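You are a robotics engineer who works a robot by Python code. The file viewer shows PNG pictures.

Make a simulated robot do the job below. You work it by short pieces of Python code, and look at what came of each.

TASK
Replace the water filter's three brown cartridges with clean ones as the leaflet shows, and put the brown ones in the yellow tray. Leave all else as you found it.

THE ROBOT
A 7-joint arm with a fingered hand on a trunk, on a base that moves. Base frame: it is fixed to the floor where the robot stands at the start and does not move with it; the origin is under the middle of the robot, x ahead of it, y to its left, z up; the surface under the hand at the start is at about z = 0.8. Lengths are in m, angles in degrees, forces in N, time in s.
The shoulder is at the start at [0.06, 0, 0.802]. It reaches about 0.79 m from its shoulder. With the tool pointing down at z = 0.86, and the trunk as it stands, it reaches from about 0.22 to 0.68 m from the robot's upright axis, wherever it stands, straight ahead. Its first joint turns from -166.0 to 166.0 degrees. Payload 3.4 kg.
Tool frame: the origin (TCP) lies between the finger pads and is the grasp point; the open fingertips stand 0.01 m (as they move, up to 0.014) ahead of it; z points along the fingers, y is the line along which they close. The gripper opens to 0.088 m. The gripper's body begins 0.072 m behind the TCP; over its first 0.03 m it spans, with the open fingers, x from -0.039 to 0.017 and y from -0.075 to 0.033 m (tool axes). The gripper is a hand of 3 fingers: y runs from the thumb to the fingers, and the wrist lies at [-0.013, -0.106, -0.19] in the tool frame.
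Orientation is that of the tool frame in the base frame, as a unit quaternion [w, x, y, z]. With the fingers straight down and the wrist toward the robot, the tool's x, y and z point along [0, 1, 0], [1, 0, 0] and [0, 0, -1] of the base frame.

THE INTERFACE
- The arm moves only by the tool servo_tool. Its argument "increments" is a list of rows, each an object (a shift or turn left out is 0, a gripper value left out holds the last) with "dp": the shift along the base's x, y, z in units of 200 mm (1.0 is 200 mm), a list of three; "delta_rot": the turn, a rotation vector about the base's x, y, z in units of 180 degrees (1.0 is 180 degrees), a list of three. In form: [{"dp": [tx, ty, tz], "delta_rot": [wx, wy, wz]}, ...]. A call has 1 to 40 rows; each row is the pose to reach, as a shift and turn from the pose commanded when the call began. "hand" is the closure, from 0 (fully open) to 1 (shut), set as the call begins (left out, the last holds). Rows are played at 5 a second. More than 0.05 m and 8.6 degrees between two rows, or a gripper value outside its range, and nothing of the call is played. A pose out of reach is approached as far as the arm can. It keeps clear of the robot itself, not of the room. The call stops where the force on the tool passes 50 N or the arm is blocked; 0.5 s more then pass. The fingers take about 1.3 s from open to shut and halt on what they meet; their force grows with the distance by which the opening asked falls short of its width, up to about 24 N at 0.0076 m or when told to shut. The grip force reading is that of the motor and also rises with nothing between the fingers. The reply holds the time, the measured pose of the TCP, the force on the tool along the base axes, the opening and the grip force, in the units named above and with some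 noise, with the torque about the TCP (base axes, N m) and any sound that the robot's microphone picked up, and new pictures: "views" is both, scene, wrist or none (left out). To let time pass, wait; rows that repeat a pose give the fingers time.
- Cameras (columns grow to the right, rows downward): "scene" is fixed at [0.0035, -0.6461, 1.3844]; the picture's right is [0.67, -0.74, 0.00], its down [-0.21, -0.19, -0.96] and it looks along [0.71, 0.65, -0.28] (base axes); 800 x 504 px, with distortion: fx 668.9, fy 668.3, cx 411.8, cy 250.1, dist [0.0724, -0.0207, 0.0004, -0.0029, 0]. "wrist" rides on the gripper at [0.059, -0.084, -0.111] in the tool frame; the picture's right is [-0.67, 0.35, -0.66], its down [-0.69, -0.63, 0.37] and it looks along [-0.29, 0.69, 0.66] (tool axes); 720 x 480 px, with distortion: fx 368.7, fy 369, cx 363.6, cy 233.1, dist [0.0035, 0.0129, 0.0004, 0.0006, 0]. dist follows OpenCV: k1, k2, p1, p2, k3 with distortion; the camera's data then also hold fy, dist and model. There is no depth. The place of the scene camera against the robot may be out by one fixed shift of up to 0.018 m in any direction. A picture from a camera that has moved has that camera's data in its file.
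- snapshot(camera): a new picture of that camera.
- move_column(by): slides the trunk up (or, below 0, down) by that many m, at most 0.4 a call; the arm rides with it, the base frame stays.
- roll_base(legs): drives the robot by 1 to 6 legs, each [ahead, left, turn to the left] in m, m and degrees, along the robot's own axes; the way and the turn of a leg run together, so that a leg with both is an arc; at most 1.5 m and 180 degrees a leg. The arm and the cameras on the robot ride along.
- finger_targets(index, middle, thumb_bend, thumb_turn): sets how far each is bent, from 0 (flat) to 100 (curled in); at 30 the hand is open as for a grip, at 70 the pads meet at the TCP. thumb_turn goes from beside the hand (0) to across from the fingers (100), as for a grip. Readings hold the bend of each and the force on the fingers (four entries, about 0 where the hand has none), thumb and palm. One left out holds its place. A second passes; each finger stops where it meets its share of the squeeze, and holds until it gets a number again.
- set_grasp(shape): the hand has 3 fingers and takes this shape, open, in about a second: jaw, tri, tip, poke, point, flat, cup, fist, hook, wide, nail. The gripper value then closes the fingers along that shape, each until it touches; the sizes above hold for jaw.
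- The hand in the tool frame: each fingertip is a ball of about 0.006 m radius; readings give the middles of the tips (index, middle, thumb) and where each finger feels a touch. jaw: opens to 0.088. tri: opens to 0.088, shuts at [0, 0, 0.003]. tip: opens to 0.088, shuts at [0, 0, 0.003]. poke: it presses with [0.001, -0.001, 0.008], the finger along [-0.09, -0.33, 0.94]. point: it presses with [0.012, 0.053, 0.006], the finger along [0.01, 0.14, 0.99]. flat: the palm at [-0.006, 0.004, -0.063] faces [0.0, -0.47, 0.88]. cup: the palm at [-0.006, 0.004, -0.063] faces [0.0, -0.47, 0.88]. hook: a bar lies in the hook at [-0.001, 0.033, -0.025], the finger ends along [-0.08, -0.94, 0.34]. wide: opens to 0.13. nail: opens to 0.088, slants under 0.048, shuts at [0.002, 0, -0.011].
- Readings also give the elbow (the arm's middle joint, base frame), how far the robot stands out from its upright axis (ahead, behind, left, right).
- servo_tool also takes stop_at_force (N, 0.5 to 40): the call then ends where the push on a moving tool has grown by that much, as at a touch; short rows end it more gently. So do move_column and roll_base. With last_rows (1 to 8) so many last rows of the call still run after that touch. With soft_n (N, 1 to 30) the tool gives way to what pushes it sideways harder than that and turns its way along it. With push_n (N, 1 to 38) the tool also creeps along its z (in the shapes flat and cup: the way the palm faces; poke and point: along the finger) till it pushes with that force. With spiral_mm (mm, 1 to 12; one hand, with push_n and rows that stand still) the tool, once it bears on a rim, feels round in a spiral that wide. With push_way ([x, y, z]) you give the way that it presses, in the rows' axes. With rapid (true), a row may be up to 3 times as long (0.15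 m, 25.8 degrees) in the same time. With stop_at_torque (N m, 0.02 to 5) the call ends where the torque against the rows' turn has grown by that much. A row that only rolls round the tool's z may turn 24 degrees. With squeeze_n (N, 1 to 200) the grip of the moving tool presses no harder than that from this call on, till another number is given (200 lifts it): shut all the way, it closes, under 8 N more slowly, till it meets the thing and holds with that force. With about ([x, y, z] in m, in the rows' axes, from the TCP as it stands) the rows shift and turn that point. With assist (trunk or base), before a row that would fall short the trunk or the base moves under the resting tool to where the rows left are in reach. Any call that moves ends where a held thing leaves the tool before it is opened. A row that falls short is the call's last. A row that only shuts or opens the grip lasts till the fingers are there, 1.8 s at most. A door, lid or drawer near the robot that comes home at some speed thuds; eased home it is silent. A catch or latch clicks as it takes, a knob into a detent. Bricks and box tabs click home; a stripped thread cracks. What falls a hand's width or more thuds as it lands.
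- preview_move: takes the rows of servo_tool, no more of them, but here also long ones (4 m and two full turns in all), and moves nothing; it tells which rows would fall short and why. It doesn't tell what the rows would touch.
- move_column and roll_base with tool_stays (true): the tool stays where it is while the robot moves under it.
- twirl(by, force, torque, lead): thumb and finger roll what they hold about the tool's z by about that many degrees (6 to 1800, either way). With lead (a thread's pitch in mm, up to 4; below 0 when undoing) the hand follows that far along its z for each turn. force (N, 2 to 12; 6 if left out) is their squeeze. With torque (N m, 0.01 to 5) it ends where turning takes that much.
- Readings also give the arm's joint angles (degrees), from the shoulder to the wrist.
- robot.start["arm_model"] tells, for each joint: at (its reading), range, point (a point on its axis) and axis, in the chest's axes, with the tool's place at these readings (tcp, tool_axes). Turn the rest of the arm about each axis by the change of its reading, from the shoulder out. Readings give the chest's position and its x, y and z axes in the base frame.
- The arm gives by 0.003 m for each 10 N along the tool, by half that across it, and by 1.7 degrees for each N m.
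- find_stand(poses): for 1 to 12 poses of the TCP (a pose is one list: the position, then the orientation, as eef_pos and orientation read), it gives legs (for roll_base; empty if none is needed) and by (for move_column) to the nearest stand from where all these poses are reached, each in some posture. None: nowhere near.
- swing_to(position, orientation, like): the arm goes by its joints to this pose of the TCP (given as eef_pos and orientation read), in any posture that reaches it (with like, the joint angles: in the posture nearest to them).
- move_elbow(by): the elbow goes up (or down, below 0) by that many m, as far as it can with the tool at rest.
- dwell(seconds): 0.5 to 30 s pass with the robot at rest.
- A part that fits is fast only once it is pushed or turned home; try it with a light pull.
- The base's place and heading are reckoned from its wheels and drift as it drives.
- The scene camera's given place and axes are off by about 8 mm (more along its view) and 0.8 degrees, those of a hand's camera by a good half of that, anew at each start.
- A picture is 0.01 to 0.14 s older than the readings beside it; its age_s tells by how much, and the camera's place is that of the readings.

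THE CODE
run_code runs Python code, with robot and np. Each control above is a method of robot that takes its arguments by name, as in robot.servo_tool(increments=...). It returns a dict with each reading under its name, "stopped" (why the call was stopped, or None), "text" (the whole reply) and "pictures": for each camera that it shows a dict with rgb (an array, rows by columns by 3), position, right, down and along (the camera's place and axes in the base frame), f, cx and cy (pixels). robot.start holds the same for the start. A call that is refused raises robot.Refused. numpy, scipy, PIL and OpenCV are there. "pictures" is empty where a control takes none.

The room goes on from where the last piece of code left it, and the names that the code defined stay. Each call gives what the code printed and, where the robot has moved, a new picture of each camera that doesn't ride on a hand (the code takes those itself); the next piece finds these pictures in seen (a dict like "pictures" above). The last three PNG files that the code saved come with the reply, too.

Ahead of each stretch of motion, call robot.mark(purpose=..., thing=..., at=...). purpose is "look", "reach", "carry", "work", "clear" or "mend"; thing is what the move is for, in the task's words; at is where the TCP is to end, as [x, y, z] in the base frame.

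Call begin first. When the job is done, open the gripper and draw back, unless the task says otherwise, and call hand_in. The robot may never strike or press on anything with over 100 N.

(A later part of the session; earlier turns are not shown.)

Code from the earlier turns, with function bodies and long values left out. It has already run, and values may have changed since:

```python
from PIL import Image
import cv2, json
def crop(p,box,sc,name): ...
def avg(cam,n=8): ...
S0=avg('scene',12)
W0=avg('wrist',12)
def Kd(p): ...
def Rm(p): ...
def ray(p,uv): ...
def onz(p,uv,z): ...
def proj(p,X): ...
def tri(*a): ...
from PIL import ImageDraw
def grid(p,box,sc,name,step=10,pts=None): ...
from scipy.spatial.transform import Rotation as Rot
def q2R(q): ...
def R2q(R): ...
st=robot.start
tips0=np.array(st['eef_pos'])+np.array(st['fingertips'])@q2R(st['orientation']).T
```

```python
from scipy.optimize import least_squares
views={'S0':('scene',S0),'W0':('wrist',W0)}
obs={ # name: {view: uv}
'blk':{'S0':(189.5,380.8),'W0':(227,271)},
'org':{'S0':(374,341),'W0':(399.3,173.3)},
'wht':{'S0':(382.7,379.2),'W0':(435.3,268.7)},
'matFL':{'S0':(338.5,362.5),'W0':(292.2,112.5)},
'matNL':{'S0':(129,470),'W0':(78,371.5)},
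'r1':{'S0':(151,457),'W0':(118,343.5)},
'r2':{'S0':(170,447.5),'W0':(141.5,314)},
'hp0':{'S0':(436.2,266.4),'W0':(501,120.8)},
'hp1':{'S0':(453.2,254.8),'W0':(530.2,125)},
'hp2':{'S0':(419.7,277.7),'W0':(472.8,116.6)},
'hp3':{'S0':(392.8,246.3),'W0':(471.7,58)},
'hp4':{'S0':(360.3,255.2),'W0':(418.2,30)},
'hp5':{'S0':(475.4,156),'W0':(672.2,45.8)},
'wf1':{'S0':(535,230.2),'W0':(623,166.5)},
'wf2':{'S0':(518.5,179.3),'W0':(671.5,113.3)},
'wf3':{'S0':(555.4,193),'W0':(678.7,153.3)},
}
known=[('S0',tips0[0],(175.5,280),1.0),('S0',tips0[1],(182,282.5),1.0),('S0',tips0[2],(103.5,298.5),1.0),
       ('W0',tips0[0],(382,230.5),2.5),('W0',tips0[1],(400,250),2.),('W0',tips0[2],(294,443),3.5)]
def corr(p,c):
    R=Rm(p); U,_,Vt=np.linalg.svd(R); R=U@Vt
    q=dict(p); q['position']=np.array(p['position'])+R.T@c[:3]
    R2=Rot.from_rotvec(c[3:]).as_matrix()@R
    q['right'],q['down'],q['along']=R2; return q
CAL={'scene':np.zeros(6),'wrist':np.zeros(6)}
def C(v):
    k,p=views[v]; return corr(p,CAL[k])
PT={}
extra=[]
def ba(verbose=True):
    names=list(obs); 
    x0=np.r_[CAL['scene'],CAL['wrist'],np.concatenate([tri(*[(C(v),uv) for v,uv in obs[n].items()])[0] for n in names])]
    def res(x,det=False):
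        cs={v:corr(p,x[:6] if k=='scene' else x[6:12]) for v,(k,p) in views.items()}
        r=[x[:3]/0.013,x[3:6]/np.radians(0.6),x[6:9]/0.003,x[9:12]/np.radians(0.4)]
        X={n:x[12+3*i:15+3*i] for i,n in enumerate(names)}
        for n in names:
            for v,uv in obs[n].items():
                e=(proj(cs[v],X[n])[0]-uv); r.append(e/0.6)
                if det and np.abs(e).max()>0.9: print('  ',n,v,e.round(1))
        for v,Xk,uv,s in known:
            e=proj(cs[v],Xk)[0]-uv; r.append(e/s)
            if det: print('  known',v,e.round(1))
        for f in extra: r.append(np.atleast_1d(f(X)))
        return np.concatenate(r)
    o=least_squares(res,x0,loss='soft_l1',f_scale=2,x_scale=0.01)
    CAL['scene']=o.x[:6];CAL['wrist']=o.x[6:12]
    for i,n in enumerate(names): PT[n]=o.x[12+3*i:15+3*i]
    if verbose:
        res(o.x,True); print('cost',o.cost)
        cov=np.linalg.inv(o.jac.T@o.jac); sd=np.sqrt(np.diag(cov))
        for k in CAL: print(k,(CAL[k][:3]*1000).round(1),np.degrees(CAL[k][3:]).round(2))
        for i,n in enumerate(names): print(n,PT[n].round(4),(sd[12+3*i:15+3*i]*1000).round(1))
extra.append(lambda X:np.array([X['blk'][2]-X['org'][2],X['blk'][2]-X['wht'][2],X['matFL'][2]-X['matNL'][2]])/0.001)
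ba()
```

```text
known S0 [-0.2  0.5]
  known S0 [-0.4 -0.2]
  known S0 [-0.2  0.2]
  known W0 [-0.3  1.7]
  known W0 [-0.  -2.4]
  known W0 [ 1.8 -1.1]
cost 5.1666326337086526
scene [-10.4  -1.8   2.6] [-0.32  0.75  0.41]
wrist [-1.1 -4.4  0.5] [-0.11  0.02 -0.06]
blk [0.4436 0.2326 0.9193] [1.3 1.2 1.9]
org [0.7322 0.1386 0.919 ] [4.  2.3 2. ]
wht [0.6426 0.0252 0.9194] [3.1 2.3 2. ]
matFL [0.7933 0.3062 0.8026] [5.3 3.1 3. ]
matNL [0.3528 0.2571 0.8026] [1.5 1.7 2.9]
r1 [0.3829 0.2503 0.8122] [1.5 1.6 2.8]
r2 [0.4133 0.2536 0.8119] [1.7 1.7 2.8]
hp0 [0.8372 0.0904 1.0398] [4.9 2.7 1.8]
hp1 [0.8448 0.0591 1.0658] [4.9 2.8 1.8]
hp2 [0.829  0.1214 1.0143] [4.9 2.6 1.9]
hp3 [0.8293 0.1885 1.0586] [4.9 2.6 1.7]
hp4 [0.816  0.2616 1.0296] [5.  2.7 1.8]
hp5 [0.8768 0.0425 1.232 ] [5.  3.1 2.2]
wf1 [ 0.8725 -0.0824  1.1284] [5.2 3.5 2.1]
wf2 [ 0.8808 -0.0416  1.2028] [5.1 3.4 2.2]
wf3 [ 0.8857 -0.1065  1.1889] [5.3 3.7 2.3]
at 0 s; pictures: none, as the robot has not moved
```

```python
def circ(c,r,n=72):
    a=np.linspace(0,2*np.pi,n,endpoint=False); return np.c_[c[0]+r*np.cos(a),c[1]+r*np.sin(a),np.full(n,c[2])]
def fitc(data,x0,z=None,r=None):
    def res(x):
        zz=x[2] if z is None else z; rr=x[3] if r is None else r
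        out=[]
        for v,pts in data.items():
            cam=C(v) if isinstance(v,str) else v
            P=proj(cam,circ([x[0],x[1],zz],rr,720))
            for uv in pts:
                d=np.linalg.norm(P-uv,axis=1); i=d.argmin(); t=P[(i+1)%720]-P[i-1]; t/=np.linalg.norm(t)
                e=np.array(uv)-P[i]; out.append(e[0]*t[1]-e[1]*t[0])
        return np.r_[out,(x-np.array(x0))*0.01]
    o=least_squares(res,x0,x_scale=0.01,diff_step=1e-4); x=o.x.copy()
    if z is not None:x[2]=z
    if r is not None:x[3]=r
    return x.round(4),np.abs(o.fun).max().round(2)
print(tri((C('S0'),(183.7,367.7)),(C('W0'),(79,82))))
b=fitc({'W0':[(133,97),(100,119.7),(60,110),(24.5,68),(120,116),(49,47),(125,79)],'S0':[(159.8,371),(207.8,364.5),(175,377.7),(195,373.5),(200,359)]},[0.5,0.45,0.84,0.04]);print('blue ring',b)
k=fitc({'W0':[(184.3,63),(163,79),(140,74),(180,50),(129,67)],'S0':[(204,353),(247.8,347.5),(222,358.5),(238,355),(243,343)]},[0.6,0.45,0.84,0.04]);print('black ring',k)
zb=b[0][2]
print('orange',fitc({'W0':[(5,39),(20,37),(29,32)],'S0':[(128.5,358),(140,363.7),(160,362),(135,352)]},[0.5,0.55,0.84,0.04],z=zb,r=b[0][3]))
for z in (0.95,0.96,0.97,0.98):
    print(z,[onz(C('S0'),uv,z).round(4)[:2] for uv in [(177.3,296.2),(221,282.8),(145.5,285.5),(190.5,273)]])
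for n,uv in dict(sock=(390,480.5),traycorner=(435,464),tray2=(519,501),matFR=(596,456)).items():
    print(n,[onz(C('S0'),uv,z).round(3) for z in (0.803,0.82,0.84)])
for uv in [(499,394),(500,470),(418,425),(411,478),(488,386)]: print(uv,[onz(C('W0'),uv,z).round(3) for z in (0.803,0.84)])
```

```text
(array([0.5441, 0.4499, 0.8322]), [0.001, 0.001])
blue ring (array([0.543 , 0.4457, 0.8354, 0.0409]), np.float64(0.77))
black ring (array([0.6356, 0.4558, 0.8362, 0.0404]), np.float64(0.7))
orange (array([0.5316, 0.5413, 0.8354, 0.0409]), np.float64(0.67))
0.95 [array([0.5752, 0.5089]), array([0.6735, 0.5192]), array([0.5643, 0.6113]), array([0.6651, 0.6213])]
0.96 [array([0.562 , 0.4825]), array([0.658 , 0.4926]), array([0.5513, 0.5826]), array([0.6498, 0.5924])]
0.97 [array([0.5487, 0.4562]), array([0.6425, 0.4661]), array([0.5383, 0.5539]), array([0.6345, 0.5635])]
0.98 [array([0.5355, 0.4299]), array([0.627 , 0.4395]), array([0.5253, 0.5253]), array([0.6192, 0.5346])]
sock [array([ 0.59 , -0.042,  0.803]), array([ 0.573, -0.059,  0.82 ]), array([ 0.553, -0.08 ,  0.84 ])]
traycorner [array([ 0.665, -0.062,  0.803]), array([ 0.645, -0.079,  0.82 ]), array([ 0.622, -0.099,  0.84 ])]
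tray2 [array([ 0.679, -0.202,  0.803]), array([ 0.659, -0.215,  0.82 ]), array([ 0.636, -0.23 ,  0.84 ])]
matFR [array([ 0.85 , -0.225,  0.803]), array([ 0.825, -0.237,  0.82 ]), array([ 0.796, -0.251,  0.84 ])]
(499, 394) [array([ 0.673, -0.307,  0.803]), array([ 0.637, -0.254,  0.84 ])]
(500, 470) [array([ 0.552, -0.328,  0.803]), array([ 0.528, -0.273,  0.84 ])]
(418, 425) [array([ 0.516, -0.127,  0.803]), array([ 0.495, -0.09 ,  0.84 ])]
(411, 478) [array([ 0.452, -0.137,  0.803]), array([ 0.437, -0.1  ,  0.84 ])]
(488, 386) [array([ 0.667, -0.272,  0.803]), array([ 0.632, -0.222,  0.84 ])]
at 0 s; pictures: none, as the robot has not moved
```

```python
am=robot.start['arm_model']
AX=np.array(am['axis']);AX/=np.linalg.norm(AX,axis=1)[:,None];PP=np.array(am['point']);Q0=np.array(am['at']);RG=np.array(am['range'])
T0=np.array(am['tcp']);TA=np.array(am['tool_axes']).T
def fk(q):
    R=np.eye(3);t=np.zeros(3);pts=[]
    for i in range(7):
        pts.append(R@PP[i]+t)
        Ri=Rot.from_rotvec(AX[i]*np.radians(q[i]-Q0[i])).as_matrix()
        t=t+R@(PP[i]-Ri@PP[i]);R=R@Ri
    return R@T0+t,R@TA,pts
def Ryaw(a):
    a=np.radians(a); y=np.array([np.cos(a),np.sin(a),0]); z=np.array([0,0,-1.]); return np.c_[np.cross(y,z),y,z]
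def ik(p,R,base,q0=Q0):
    Rb=Rot.from_euler('z',base[3],degrees=True).as_matrix()
    pl=Rb.T@(np.array(p)-base[:3]);Rl=Rb.T@R
    def f(q):
        a,b,_=fk(q); return np.r_[(a-pl)*1000,Rot.from_matrix(b@Rl.T).as_rotvec()*200,(q-q0)*0.003]
    o=least_squares(f,np.clip(q0,RG[:,0]+1,RG[:,1]-1),bounds=(RG[:,0],RG[:,1])); return o.x,np.linalg.norm(o.fun[:6])
poses={'white hi':([0.626,0.55,1.11],45),'white':([0.626,0.55,0.93],45),'black hi':([0.636,0.456,1.11],40),'orange':([0.532,0.541,0.93],45),
'orgcart':([0.732,0.139,0.90],0),'orgcart hi':([0.732,0.139,1.05],0),'whtcart':([0.643,0.025,0.9],-10),'blkcart':([0.444,0.233,0.9],10),'tray':([0.55,-0.17,0.9],-30),'tray hi':([0.55,-0.17,1.05],-30),'mat':([0.6,0.2,0.81],10)}
print(robot.find_stand(poses=[list(p)+R2q(Ryaw(a)) for p,a in poses.values()]))
for base in ([0.04,0.24,1.05,0],[0.05,0.26,1.08,0],[0.05,0.26,1.0,0]):
    print(base)
    for n,(p,a) in poses.items():
        q,e=ik(p,Ryaw(a),np.array(base)); print('  ',n,q.round(0),round(e,2))
print('edge',[onz(C('W0'),uv,0.797).round(3) for uv in [(0,370),(60,396),(180,453),(230,478)]],[onz(C('S0'),uv,0.797).round(3) for uv in [(6,408),(60,446),(130,492)]])
crop(W0,(0,330,300,480),4,'w.png'); crop(S0,(0,380,200,504),5,'s.png')
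```

```text
{'stopped': None, 'text': 'legs: None\nby: None', 'legs': None, 'by': None, 'pictures': {}}
[0.04, 0.24, 1.05, 0]
   white hi [-17.  50.  32.  29. -17.  68. -13.] 0.0
   white [ -6.  52.  37.  66. -25.  35.  -7.] 0.0
   black hi [  0.  37.  34.  52. -10.  59. -17.] 0.0
   orange [ -0.  33.  39.  97. -26.  22.   4.] 0.0
   orgcart [ 25.  58.  26.  55. -21.  34.  -4.] 0.0
   orgcart hi [ 19.  56.  25.  29. -16.  60.  -8.] 0.0
   whtcart [ 44.  45.  28.  79. -18.  24.  -6.] 0.0
   blkcart [ -5.  -2. -14. 144.  74.  11. -90.] 0.01
   tray [ 61.  50.  24.  69. -13.  28. -11.] 0.0
   tray hi [ 55.  42.  16.  53.  -2.  51. -15.] 0.0
   mat [ 33.  43.  27. 104. -42.   3.  14.] 0.0
[0.05, 0.26, 1.08, 0]
   white hi [ -7.  41.  35.  53. -14.  55. -13.] 0.0
   white [ -1.  51.  38.  75. -28.  28.  -6.] 0.0
   black hi [  7.  32.  35.  66.  -6.  51. -20.] 0.0
   orange [  3.  33.  39. 104. -31.  16.   7.] 0.0
   orgcart [ 29.  60.  28.  58. -22.  30.  -6.] 0.0
   orgcart hi [ 25.  51.  25.  44. -13.  51. -10.] 0.0
   whtcart [ 49.  49.  30.  80. -22.  21.  -6.] 0.0
   blkcart [  -4.    3.  -18.  146.  103.   15. -123.] 0.01
   tray [ 64.  56.  27.  66. -16.  27. -13.] 0.0
   tray hi [ 58.  45.  19.  54.  -3.  47. -18.] 0.0
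   mat [ 34.  47.  24. 104. -47.  -2.  16.] 0.0
[0.05, 0.26, 1.0, 0]
   white hi [-22.  52.  16.  14.  -3.  79. -17.] 2.29
   white [ -2.  44.  38.  69. -20.  39. -10.] 0.0
   black hi [  0.  36.  33.  44.  -8.  69. -18.] 0.0
   orange [  5.  24.  41.  99. -13.  27.  -7.] 0.0
   orgcart [ 27.  53.  26.  54. -16.  40.  -8.] 0.0
   orgcart hi [ 14.  58.  -0.  14.   9.  71. -14.] 5.98
   whtcart [ 46.  40.  27.  77. -10.  31. -14.] 0.0
   blkcart [-49. -24. -57. 142. -24.  17.  -2.] 0.0
   tray [ 61.  48.  22.  63.  -7.  36. -17.] 0.0
   tray hi [ 55.  50.  21.  30.  -7.  66. -15.] 0.0
   mat [ 47.  38.  40. 107. -33.  10.   1.] 0.0
edge [array([0.33 , 0.297, 0.797]), array([0.334, 0.253, 0.797]), array([0.344, 0.144, 0.797]), array([0.348, 0.088, 0.797])] [array([0.3  , 0.599, 0.797]), array([0.314, 0.407, 0.797]), array([0.334, 0.214, 0.797])]
at 0 s; pictures: scene, w.png, s.png
```

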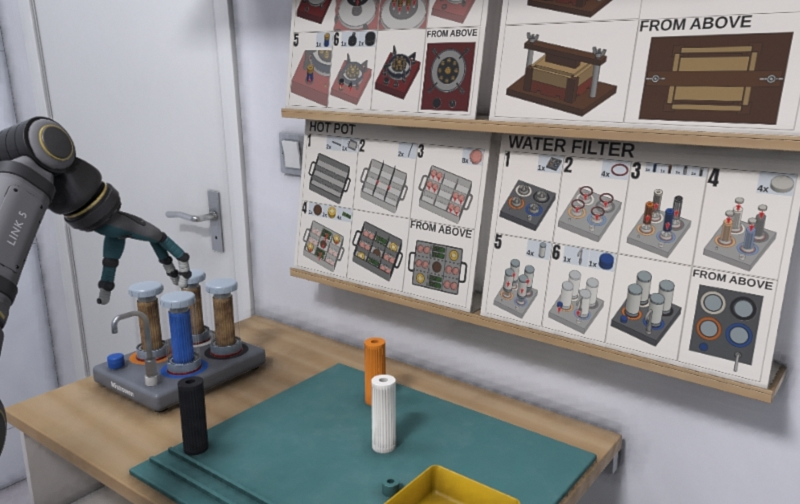

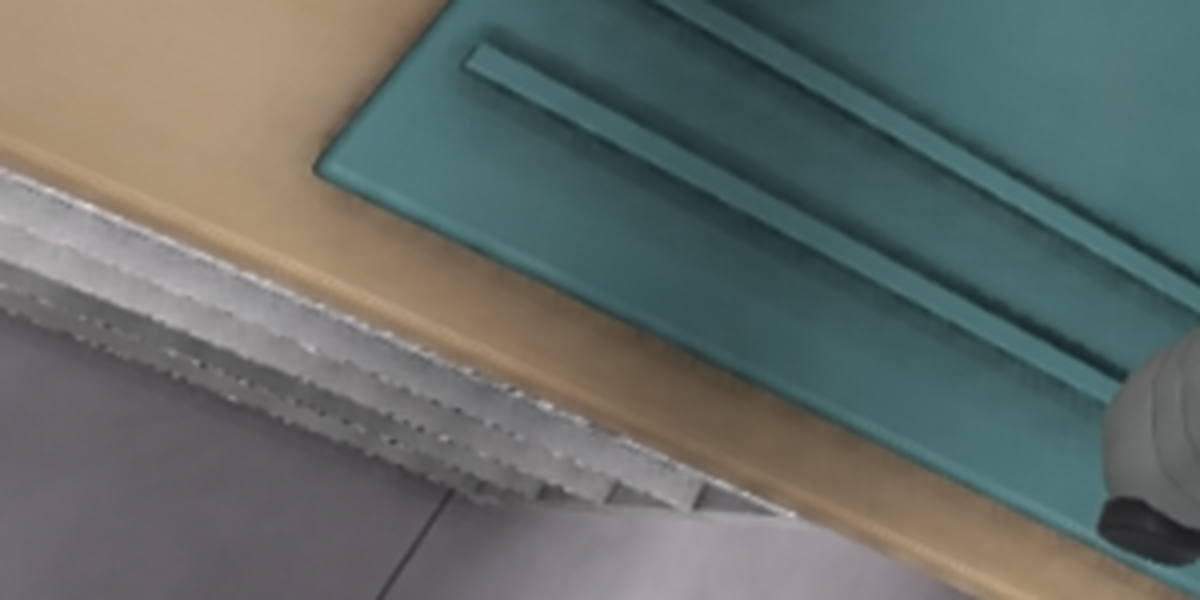

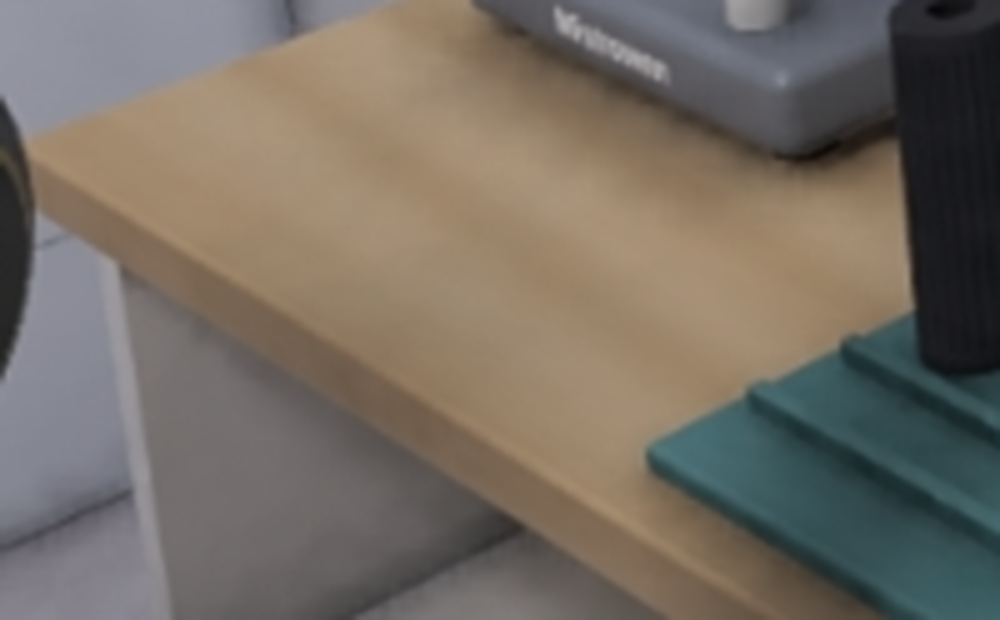

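```python
poses['blkcart']=([0.444,0.233,0.9],55); poses['orgcart hi']=([0.72,0.15,1.0],0); poses['mat']=([0.62,0.24,0.81],15); poses['mat2']=([0.58,0.25,0.93],25)
print(robot.find_stand(poses=[list(p)+R2q(Ryaw(a)) for p,a in poses.values()]))
print(robot.find_stand(poses=[list(p)+R2q(Ryaw(a)) for n,(p,a) in poses.items() if n in('white hi','white','black hi','orange','orgcart','mat')]))
print(robot.find_stand(poses=[list(p)+R2q(Ryaw(a)) for n,(p,a) in poses.items() if n in('white hi','white','black hi','orange','tray','mat')]))
for base in ([0.04,0.28,1.04,0],):
    print(base)
    for n,(p,a) in poses.items():
        q,e=ik(p,Ryaw(a),np.array(base)); print('  ',n,q.round(0),round(e,2))
```

```text
{'stopped': None, 'text': 'legs: None\nby: None', 'legs': None, 'by': None, 'pictures': {}}
{'stopped': None, 'text': 'legs: None\nby: None', 'legs': None, 'by': None, 'pictures': {}}
{'stopped': None, 'text': 'legs: None\nby: None', 'legs': None, 'by': None, 'pictures': {}}
[0.04, 0.28, 1.04, 0]
   white hi [ -9.  43.  34.  40. -13.  65. -16.] 0.0
   white [  2.  48.  40.  72. -23.  34. -12.] 0.0
   black hi [  6.  35.  34.  54.  -5.  61. -22.] 0.0
   orange [ 11.  30.  45. 102. -22.  22.  -4.] 0.0
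   orgcart [ 28.  61.  28.  48. -18.  39. -11.] 0.0
   orgcart hi [ 26.  51.  25.  45. -13.  50. -11.] 0.0
   whtcart [ 48.  49.  30.  71. -15.  29. -13.] 0.0
   blkcart [  24.   11.   -1.  125.   51.   50. -117.] 0.0
   tray [ 61.  57.  25.  54. -11.  36. -17.] 0.0
   tray hi [ 54.  59.  25.  21. -11.  66. -17.] 0.0
   mat [ 40.  49.  37.  97. -39.  10.  -0.] 0.0
   mat2 [ 61.  35.  60. 104. -17.  26. -26.] 0.0
at 0 s; pictures: scene
```

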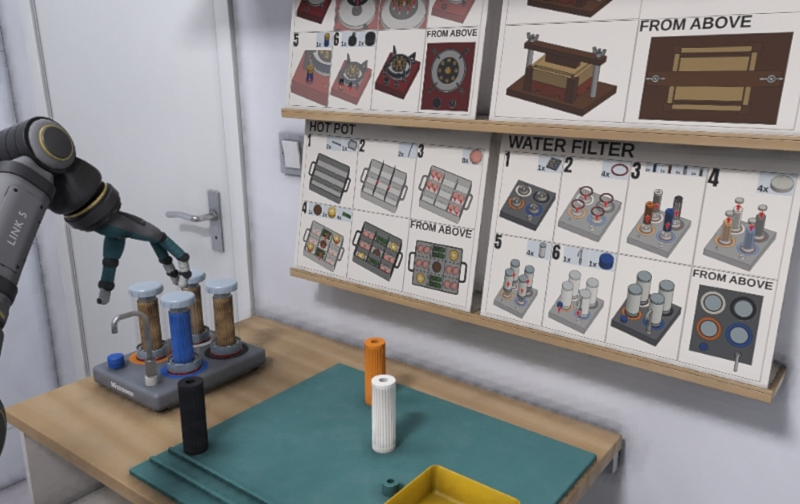

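```python
for n,(p,a) in poses.items():
    r=robot.find_stand(poses=[list(p)+R2q(Ryaw(a))]); 
    p2=np.array(p)-[0.04,0.28,0.238]
    r2=robot.find_stand(poses=[list(p2)+R2q(Ryaw(a))])
    print(n,r['legs'],r['by'],'| shifted',r2['legs'],r2['by'])
```

```text
white hi [[0.45, 0.9, 0.0]] 0.3 | shifted [[0.075, 0.0, 0.0]] 0.1
white [[0.0, 0.45, 0.0]] 0.3 | shifted [[0.075, 0.0, 0.0]] 0.0
black hi [[0.075, 0.15, 0.0]] 0.3 | shifted [[0.075, 0.0, 0.0]] 0.1
orange [[0.075, 0.15, 0.0]] 0.3 | shifted [] 0.0
orgcart [[0.075, 0.075, 0.0]] 0.3 | shifted [[0.075, 0.0, 0.0]] 0.0
orgcart hi [[0.075, 0.075, 0.0]] 0.3 | shifted [[0.075, 0.0, 0.0]] 0.1
whtcart [[0.075, 0.0, 0.0]] 0.1 | shifted [[0.075, 0.0, 0.0]] 0.0
blkcart [] 0.0 | shifted [] 0.0
tray [] 0.1 | shifted [[0.075, 0.0, 0.0]] 0.0
tray hi [] 0.3 | shifted [[0.075, 0.0, 0.0]] 0.2
mat [[0.075, 0.075, 0.0]] 0.0 | shifted [] 0.0
mat2 [[0.075, 0.0, 0.0]] 0.1 | shifted [] 0.0
at 0 s; pictures: scene
```

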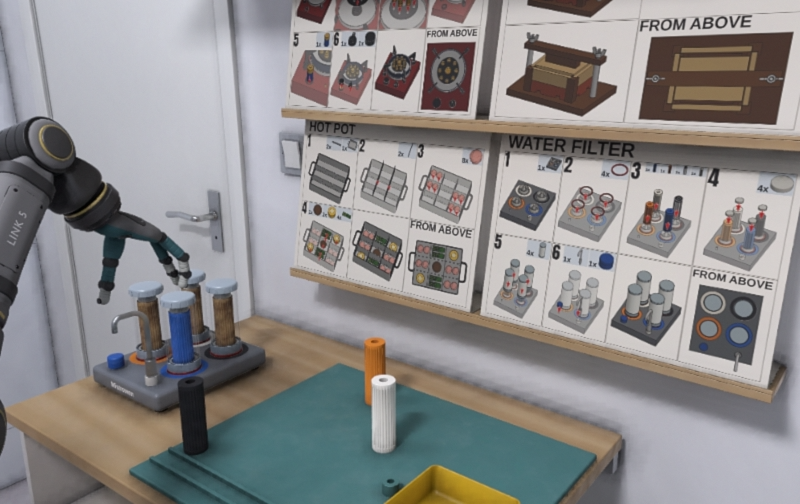

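```python
cur_p=np.array(st['eef_pos']);cur_R=q2R(st['orientation'])
def row(p,R,p0,R0): return {'dp':[float(v) for v in (np.array(p)-p0)/0.2],'delta_rot':[float(v) for v in Rot.from_matrix(R@R0.T).as_rotvec()/np.pi]}
for n,(p,a) in poses.items():
    p2=np.array(p)-[0.04,0.28,0.238]
    r=robot.preview_move(increments=[row(p2,Ryaw(a),cur_p,cur_R)])
    print(n,r['text'])
```

```text
white hi every row is in reach
fingertips at the last pose, as now bent (base frame): [[0.618, 0.307, 0.871], [0.628, 0.298, 0.87], [0.551, 0.233, 0.872]]
white every row is in reach
fingertips at the last pose, as now bent (base frame): [[0.618, 0.307, 0.691], [0.628, 0.298, 0.69], [0.551, 0.233, 0.692]]
black hi every row is in reach
fingertips at the last pose, as now bent (base frame): [[0.631, 0.21, 0.871], [0.641, 0.2, 0.87], [0.558, 0.143, 0.872]]
orange every row is in reach
fingertips at the last pose, as now bent (base frame): [[0.524, 0.298, 0.691], [0.534, 0.289, 0.69], [0.457, 0.224, 0.692]]
orgcart every row is in reach
fingertips at the last pose, as now bent (base frame): [[0.742, -0.137, 0.661], [0.743, -0.151, 0.66], [0.643, -0.142, 0.662]]
orgcart hi every row is in reach
fingertips at the last pose, as now bent (base frame): [[0.73, -0.126, 0.761], [0.731, -0.14, 0.76], [0.631, -0.131, 0.762]]
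whtcart every row is in reach
fingertips at the last pose, as now bent (base frame): [[0.653, -0.26, 0.661], [0.651, -0.274, 0.66], [0.554, -0.248, 0.662]]
blkcart every row is in reach
fingertips at the last pose, as now bent (base frame): [[0.429, -0.005, 0.661], [0.441, -0.012, 0.66], [0.376, -0.089, 0.662]]
tray every row is in reach
fingertips at the last pose, as now bent (base frame): [[0.555, -0.471, 0.661], [0.549, -0.484, 0.66], [0.467, -0.426, 0.662]]
tray hi every row is in reach
fingertips at the last pose, as now bent (base frame): [[0.555, -0.471, 0.811], [0.549, -0.484, 0.81], [0.467, -0.426, 0.812]]
mat every row is in reach
fingertips at the last pose, as now bent (base frame): [[0.627, -0.024, 0.571], [0.631, -0.037, 0.57], [0.532, -0.054, 0.572]]
mat2 every row is in reach
fingertips at the last pose, as now bent (base frame): [[0.583, -0.006, 0.691], [0.59, -0.018, 0.69], [0.495, -0.052, 0.692]]
at 0 s; pictures: scene
```

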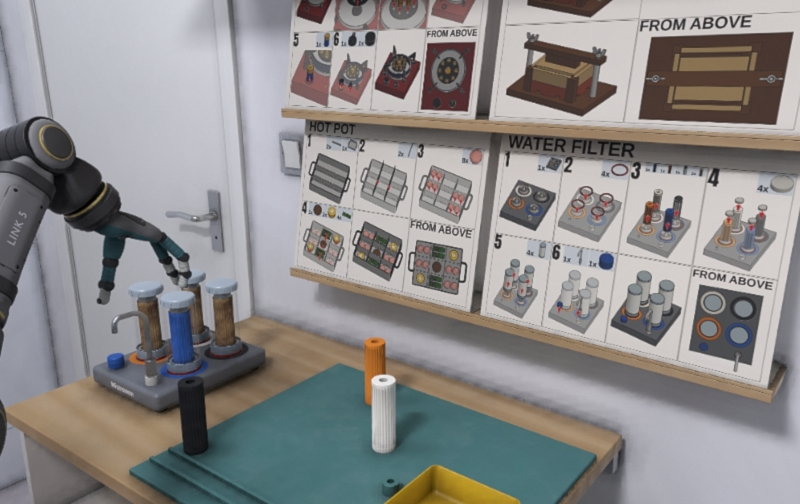

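```python
robot.mark(purpose='reach',thing='housing of the black seat',at=[0.414,0.482,1.09])
r=robot.roll_base(legs=[[0.04,0.28,0]]); print(r['text'])
if not r['stopped']:
    r=robot.move_column(by=0.24,tool_stays=True); print(r['text'])
W1=avg('wrist',6); S1=avg('scene',6)
Image.fromarray(W1['rgb']).resize((1440,960),Image.BICUBIC).save('w.png')
```

```text
time_s: 2.2
eef_pos: [0.4105, 0.4956, 1.0894]
orientation: [0.001, 0.703, 0.711, 0.0]
ft_force: [-0.6, 0.4, 0.0]
moment: [0.0, 0.0, -0.04]
gripper_width: 0.0877
gripper_force: 0.1
shape: jaw
bend: [30.0, 30.0, 30.0, 97.0]
finger forces: [0.0, 0.0, 0.0, 0.1, 0.1, 0.0]
fingertips: [[0.0048, 0.049, 0.0026], [-0.0084, 0.051, 0.0026], [-0.0004, -0.0495, 0.0015]]
joint angles: [-27.2, 6.7, 18.8, 44.1, -28.0, 100.0, 33.0]
elbow: [0.1508, 0.3255, 1.0578]
trunk travel left (down, up): [-0.275, 0.315]
robot x, y, heading: [0.0392, 0.2913, 0.5]
stands out: [0.438, 0.252, 0.28, 0.246]
chest position: [0.0384, 0.2891, 0.8001]
chest axes: [[0.9999, 0.0128, 0.0005], [-0.0128, 0.9999, -0.0009], [-0.0005, 0.0009, 1.0]]
time_s: 6.3
eef_pos: [0.4108, 0.4951, 1.0905]
orientation: [0.001, 0.703, 0.711, 0.0]
ft_force: [0.1, -0.4, -0.3]
moment: [0.02, 0.0, -0.03]
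gripper_width: 0.0877
gripper_force: 0.2
shape: jaw
bend: [30.0, 30.0, 30.0, 97.0]
finger forces: [0.1, 0.0, 0.0, 0.1, 0.1, 0.0]
fingertips: [[0.0048, 0.049, 0.0026], [-0.0084, 0.051, 0.0026], [-0.0004, -0.0495, 0.0015]]
joint angles: [-22.9, -14.8, 16.3, 114.5, -23.7, 52.5, 49.8]
elbow: [0.059, 0.2851, 1.3008]
trunk travel left (down, up): [-0.515, 0.075]
robot x, y, heading: [0.0392, 0.2912, 0.5]
stands out: [0.438, 0.252, 0.28, 0.247]
chest position: [0.0383, 0.2886, 1.0405]
chest axes: [[0.9999, 0.0129, 0.0007], [-0.0129, 0.9999, -0.0008], [-0.0007, 0.0008, 1.0]]
at 6 s; pictures: scene, w.png
```

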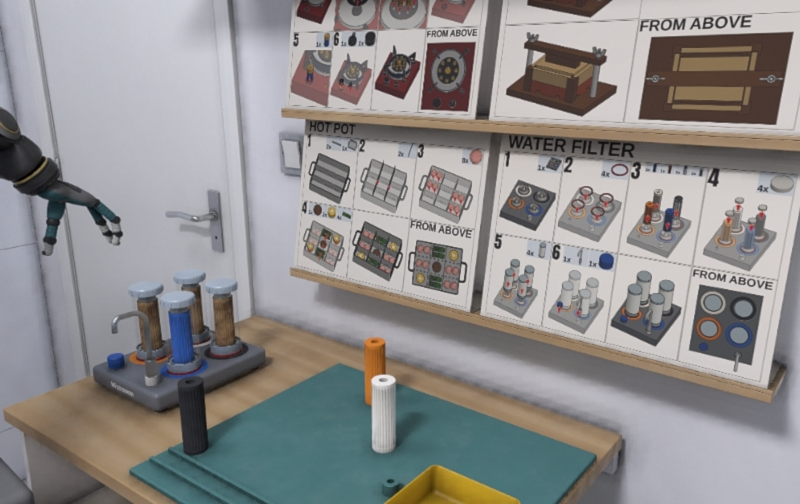

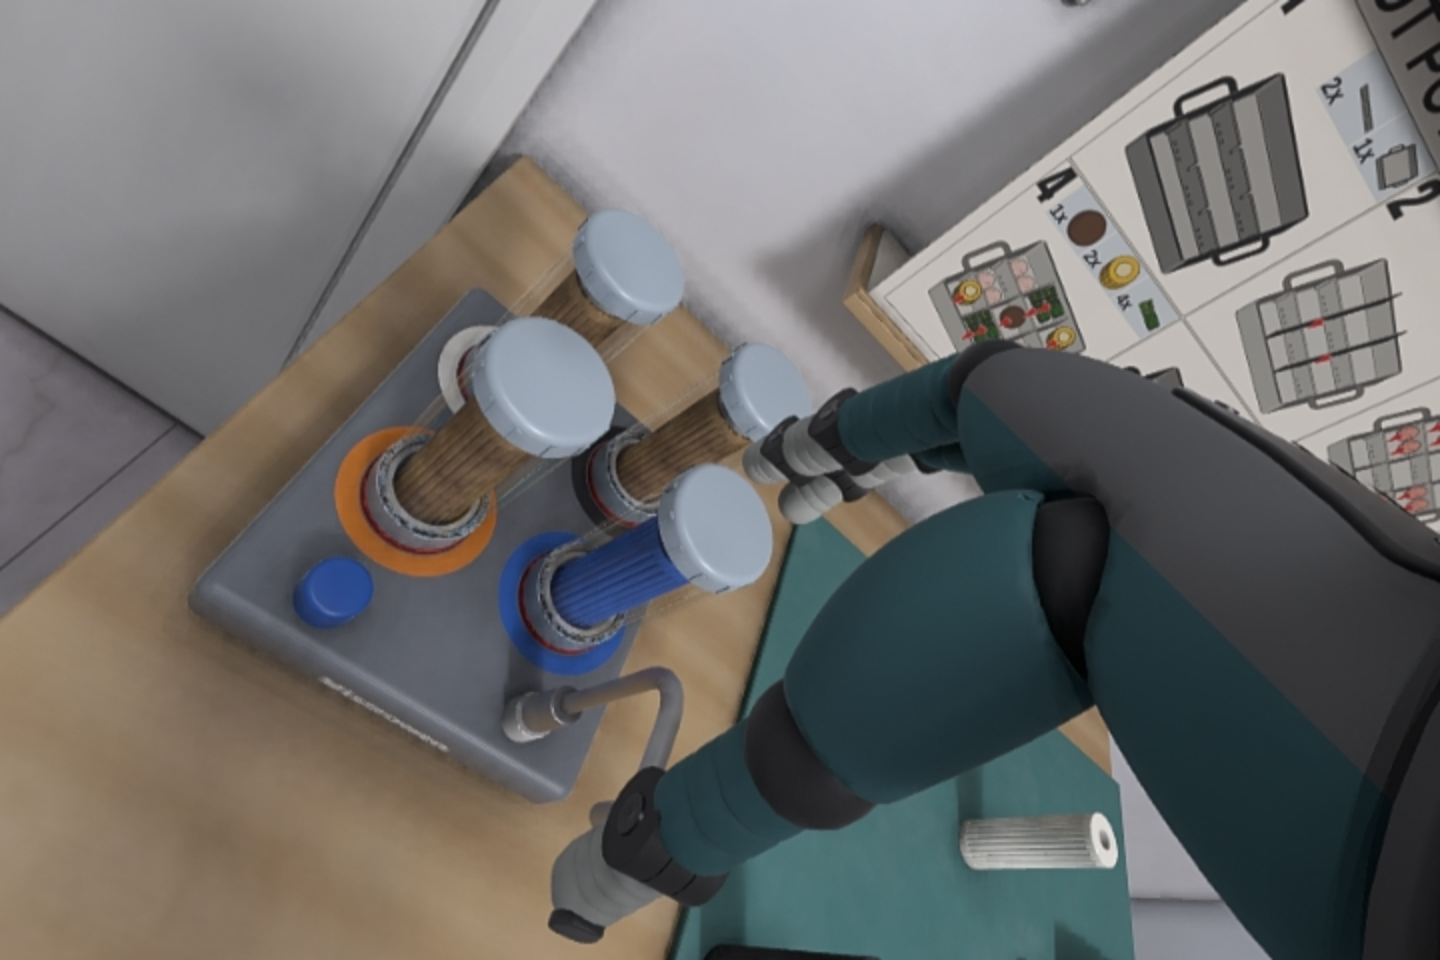

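```python
views['W1']=('wrist',W1); views['S1']=('scene',S1)
last=r
grid(W1,(150,90,420,350),5,'w.png',10)
tips1=np.array(r['eef_pos'])+np.array(r['fingertips'])@q2R(r['orientation']).T
grid(S1,(20,190,260,380),5.5,'s.png',10,proj(C('S1'),tips1))
print(proj(C('S1'),tips1))
grid(W1,(420,20,720,480),2.8,'w2.png',10)
```

```text
[[107.74618002 237.69123782]
 [112.56579658 238.83579114]
 [ 45.23462693 249.29633102]]
at 6 s; pictures: w.png, s.png, w2.png
```

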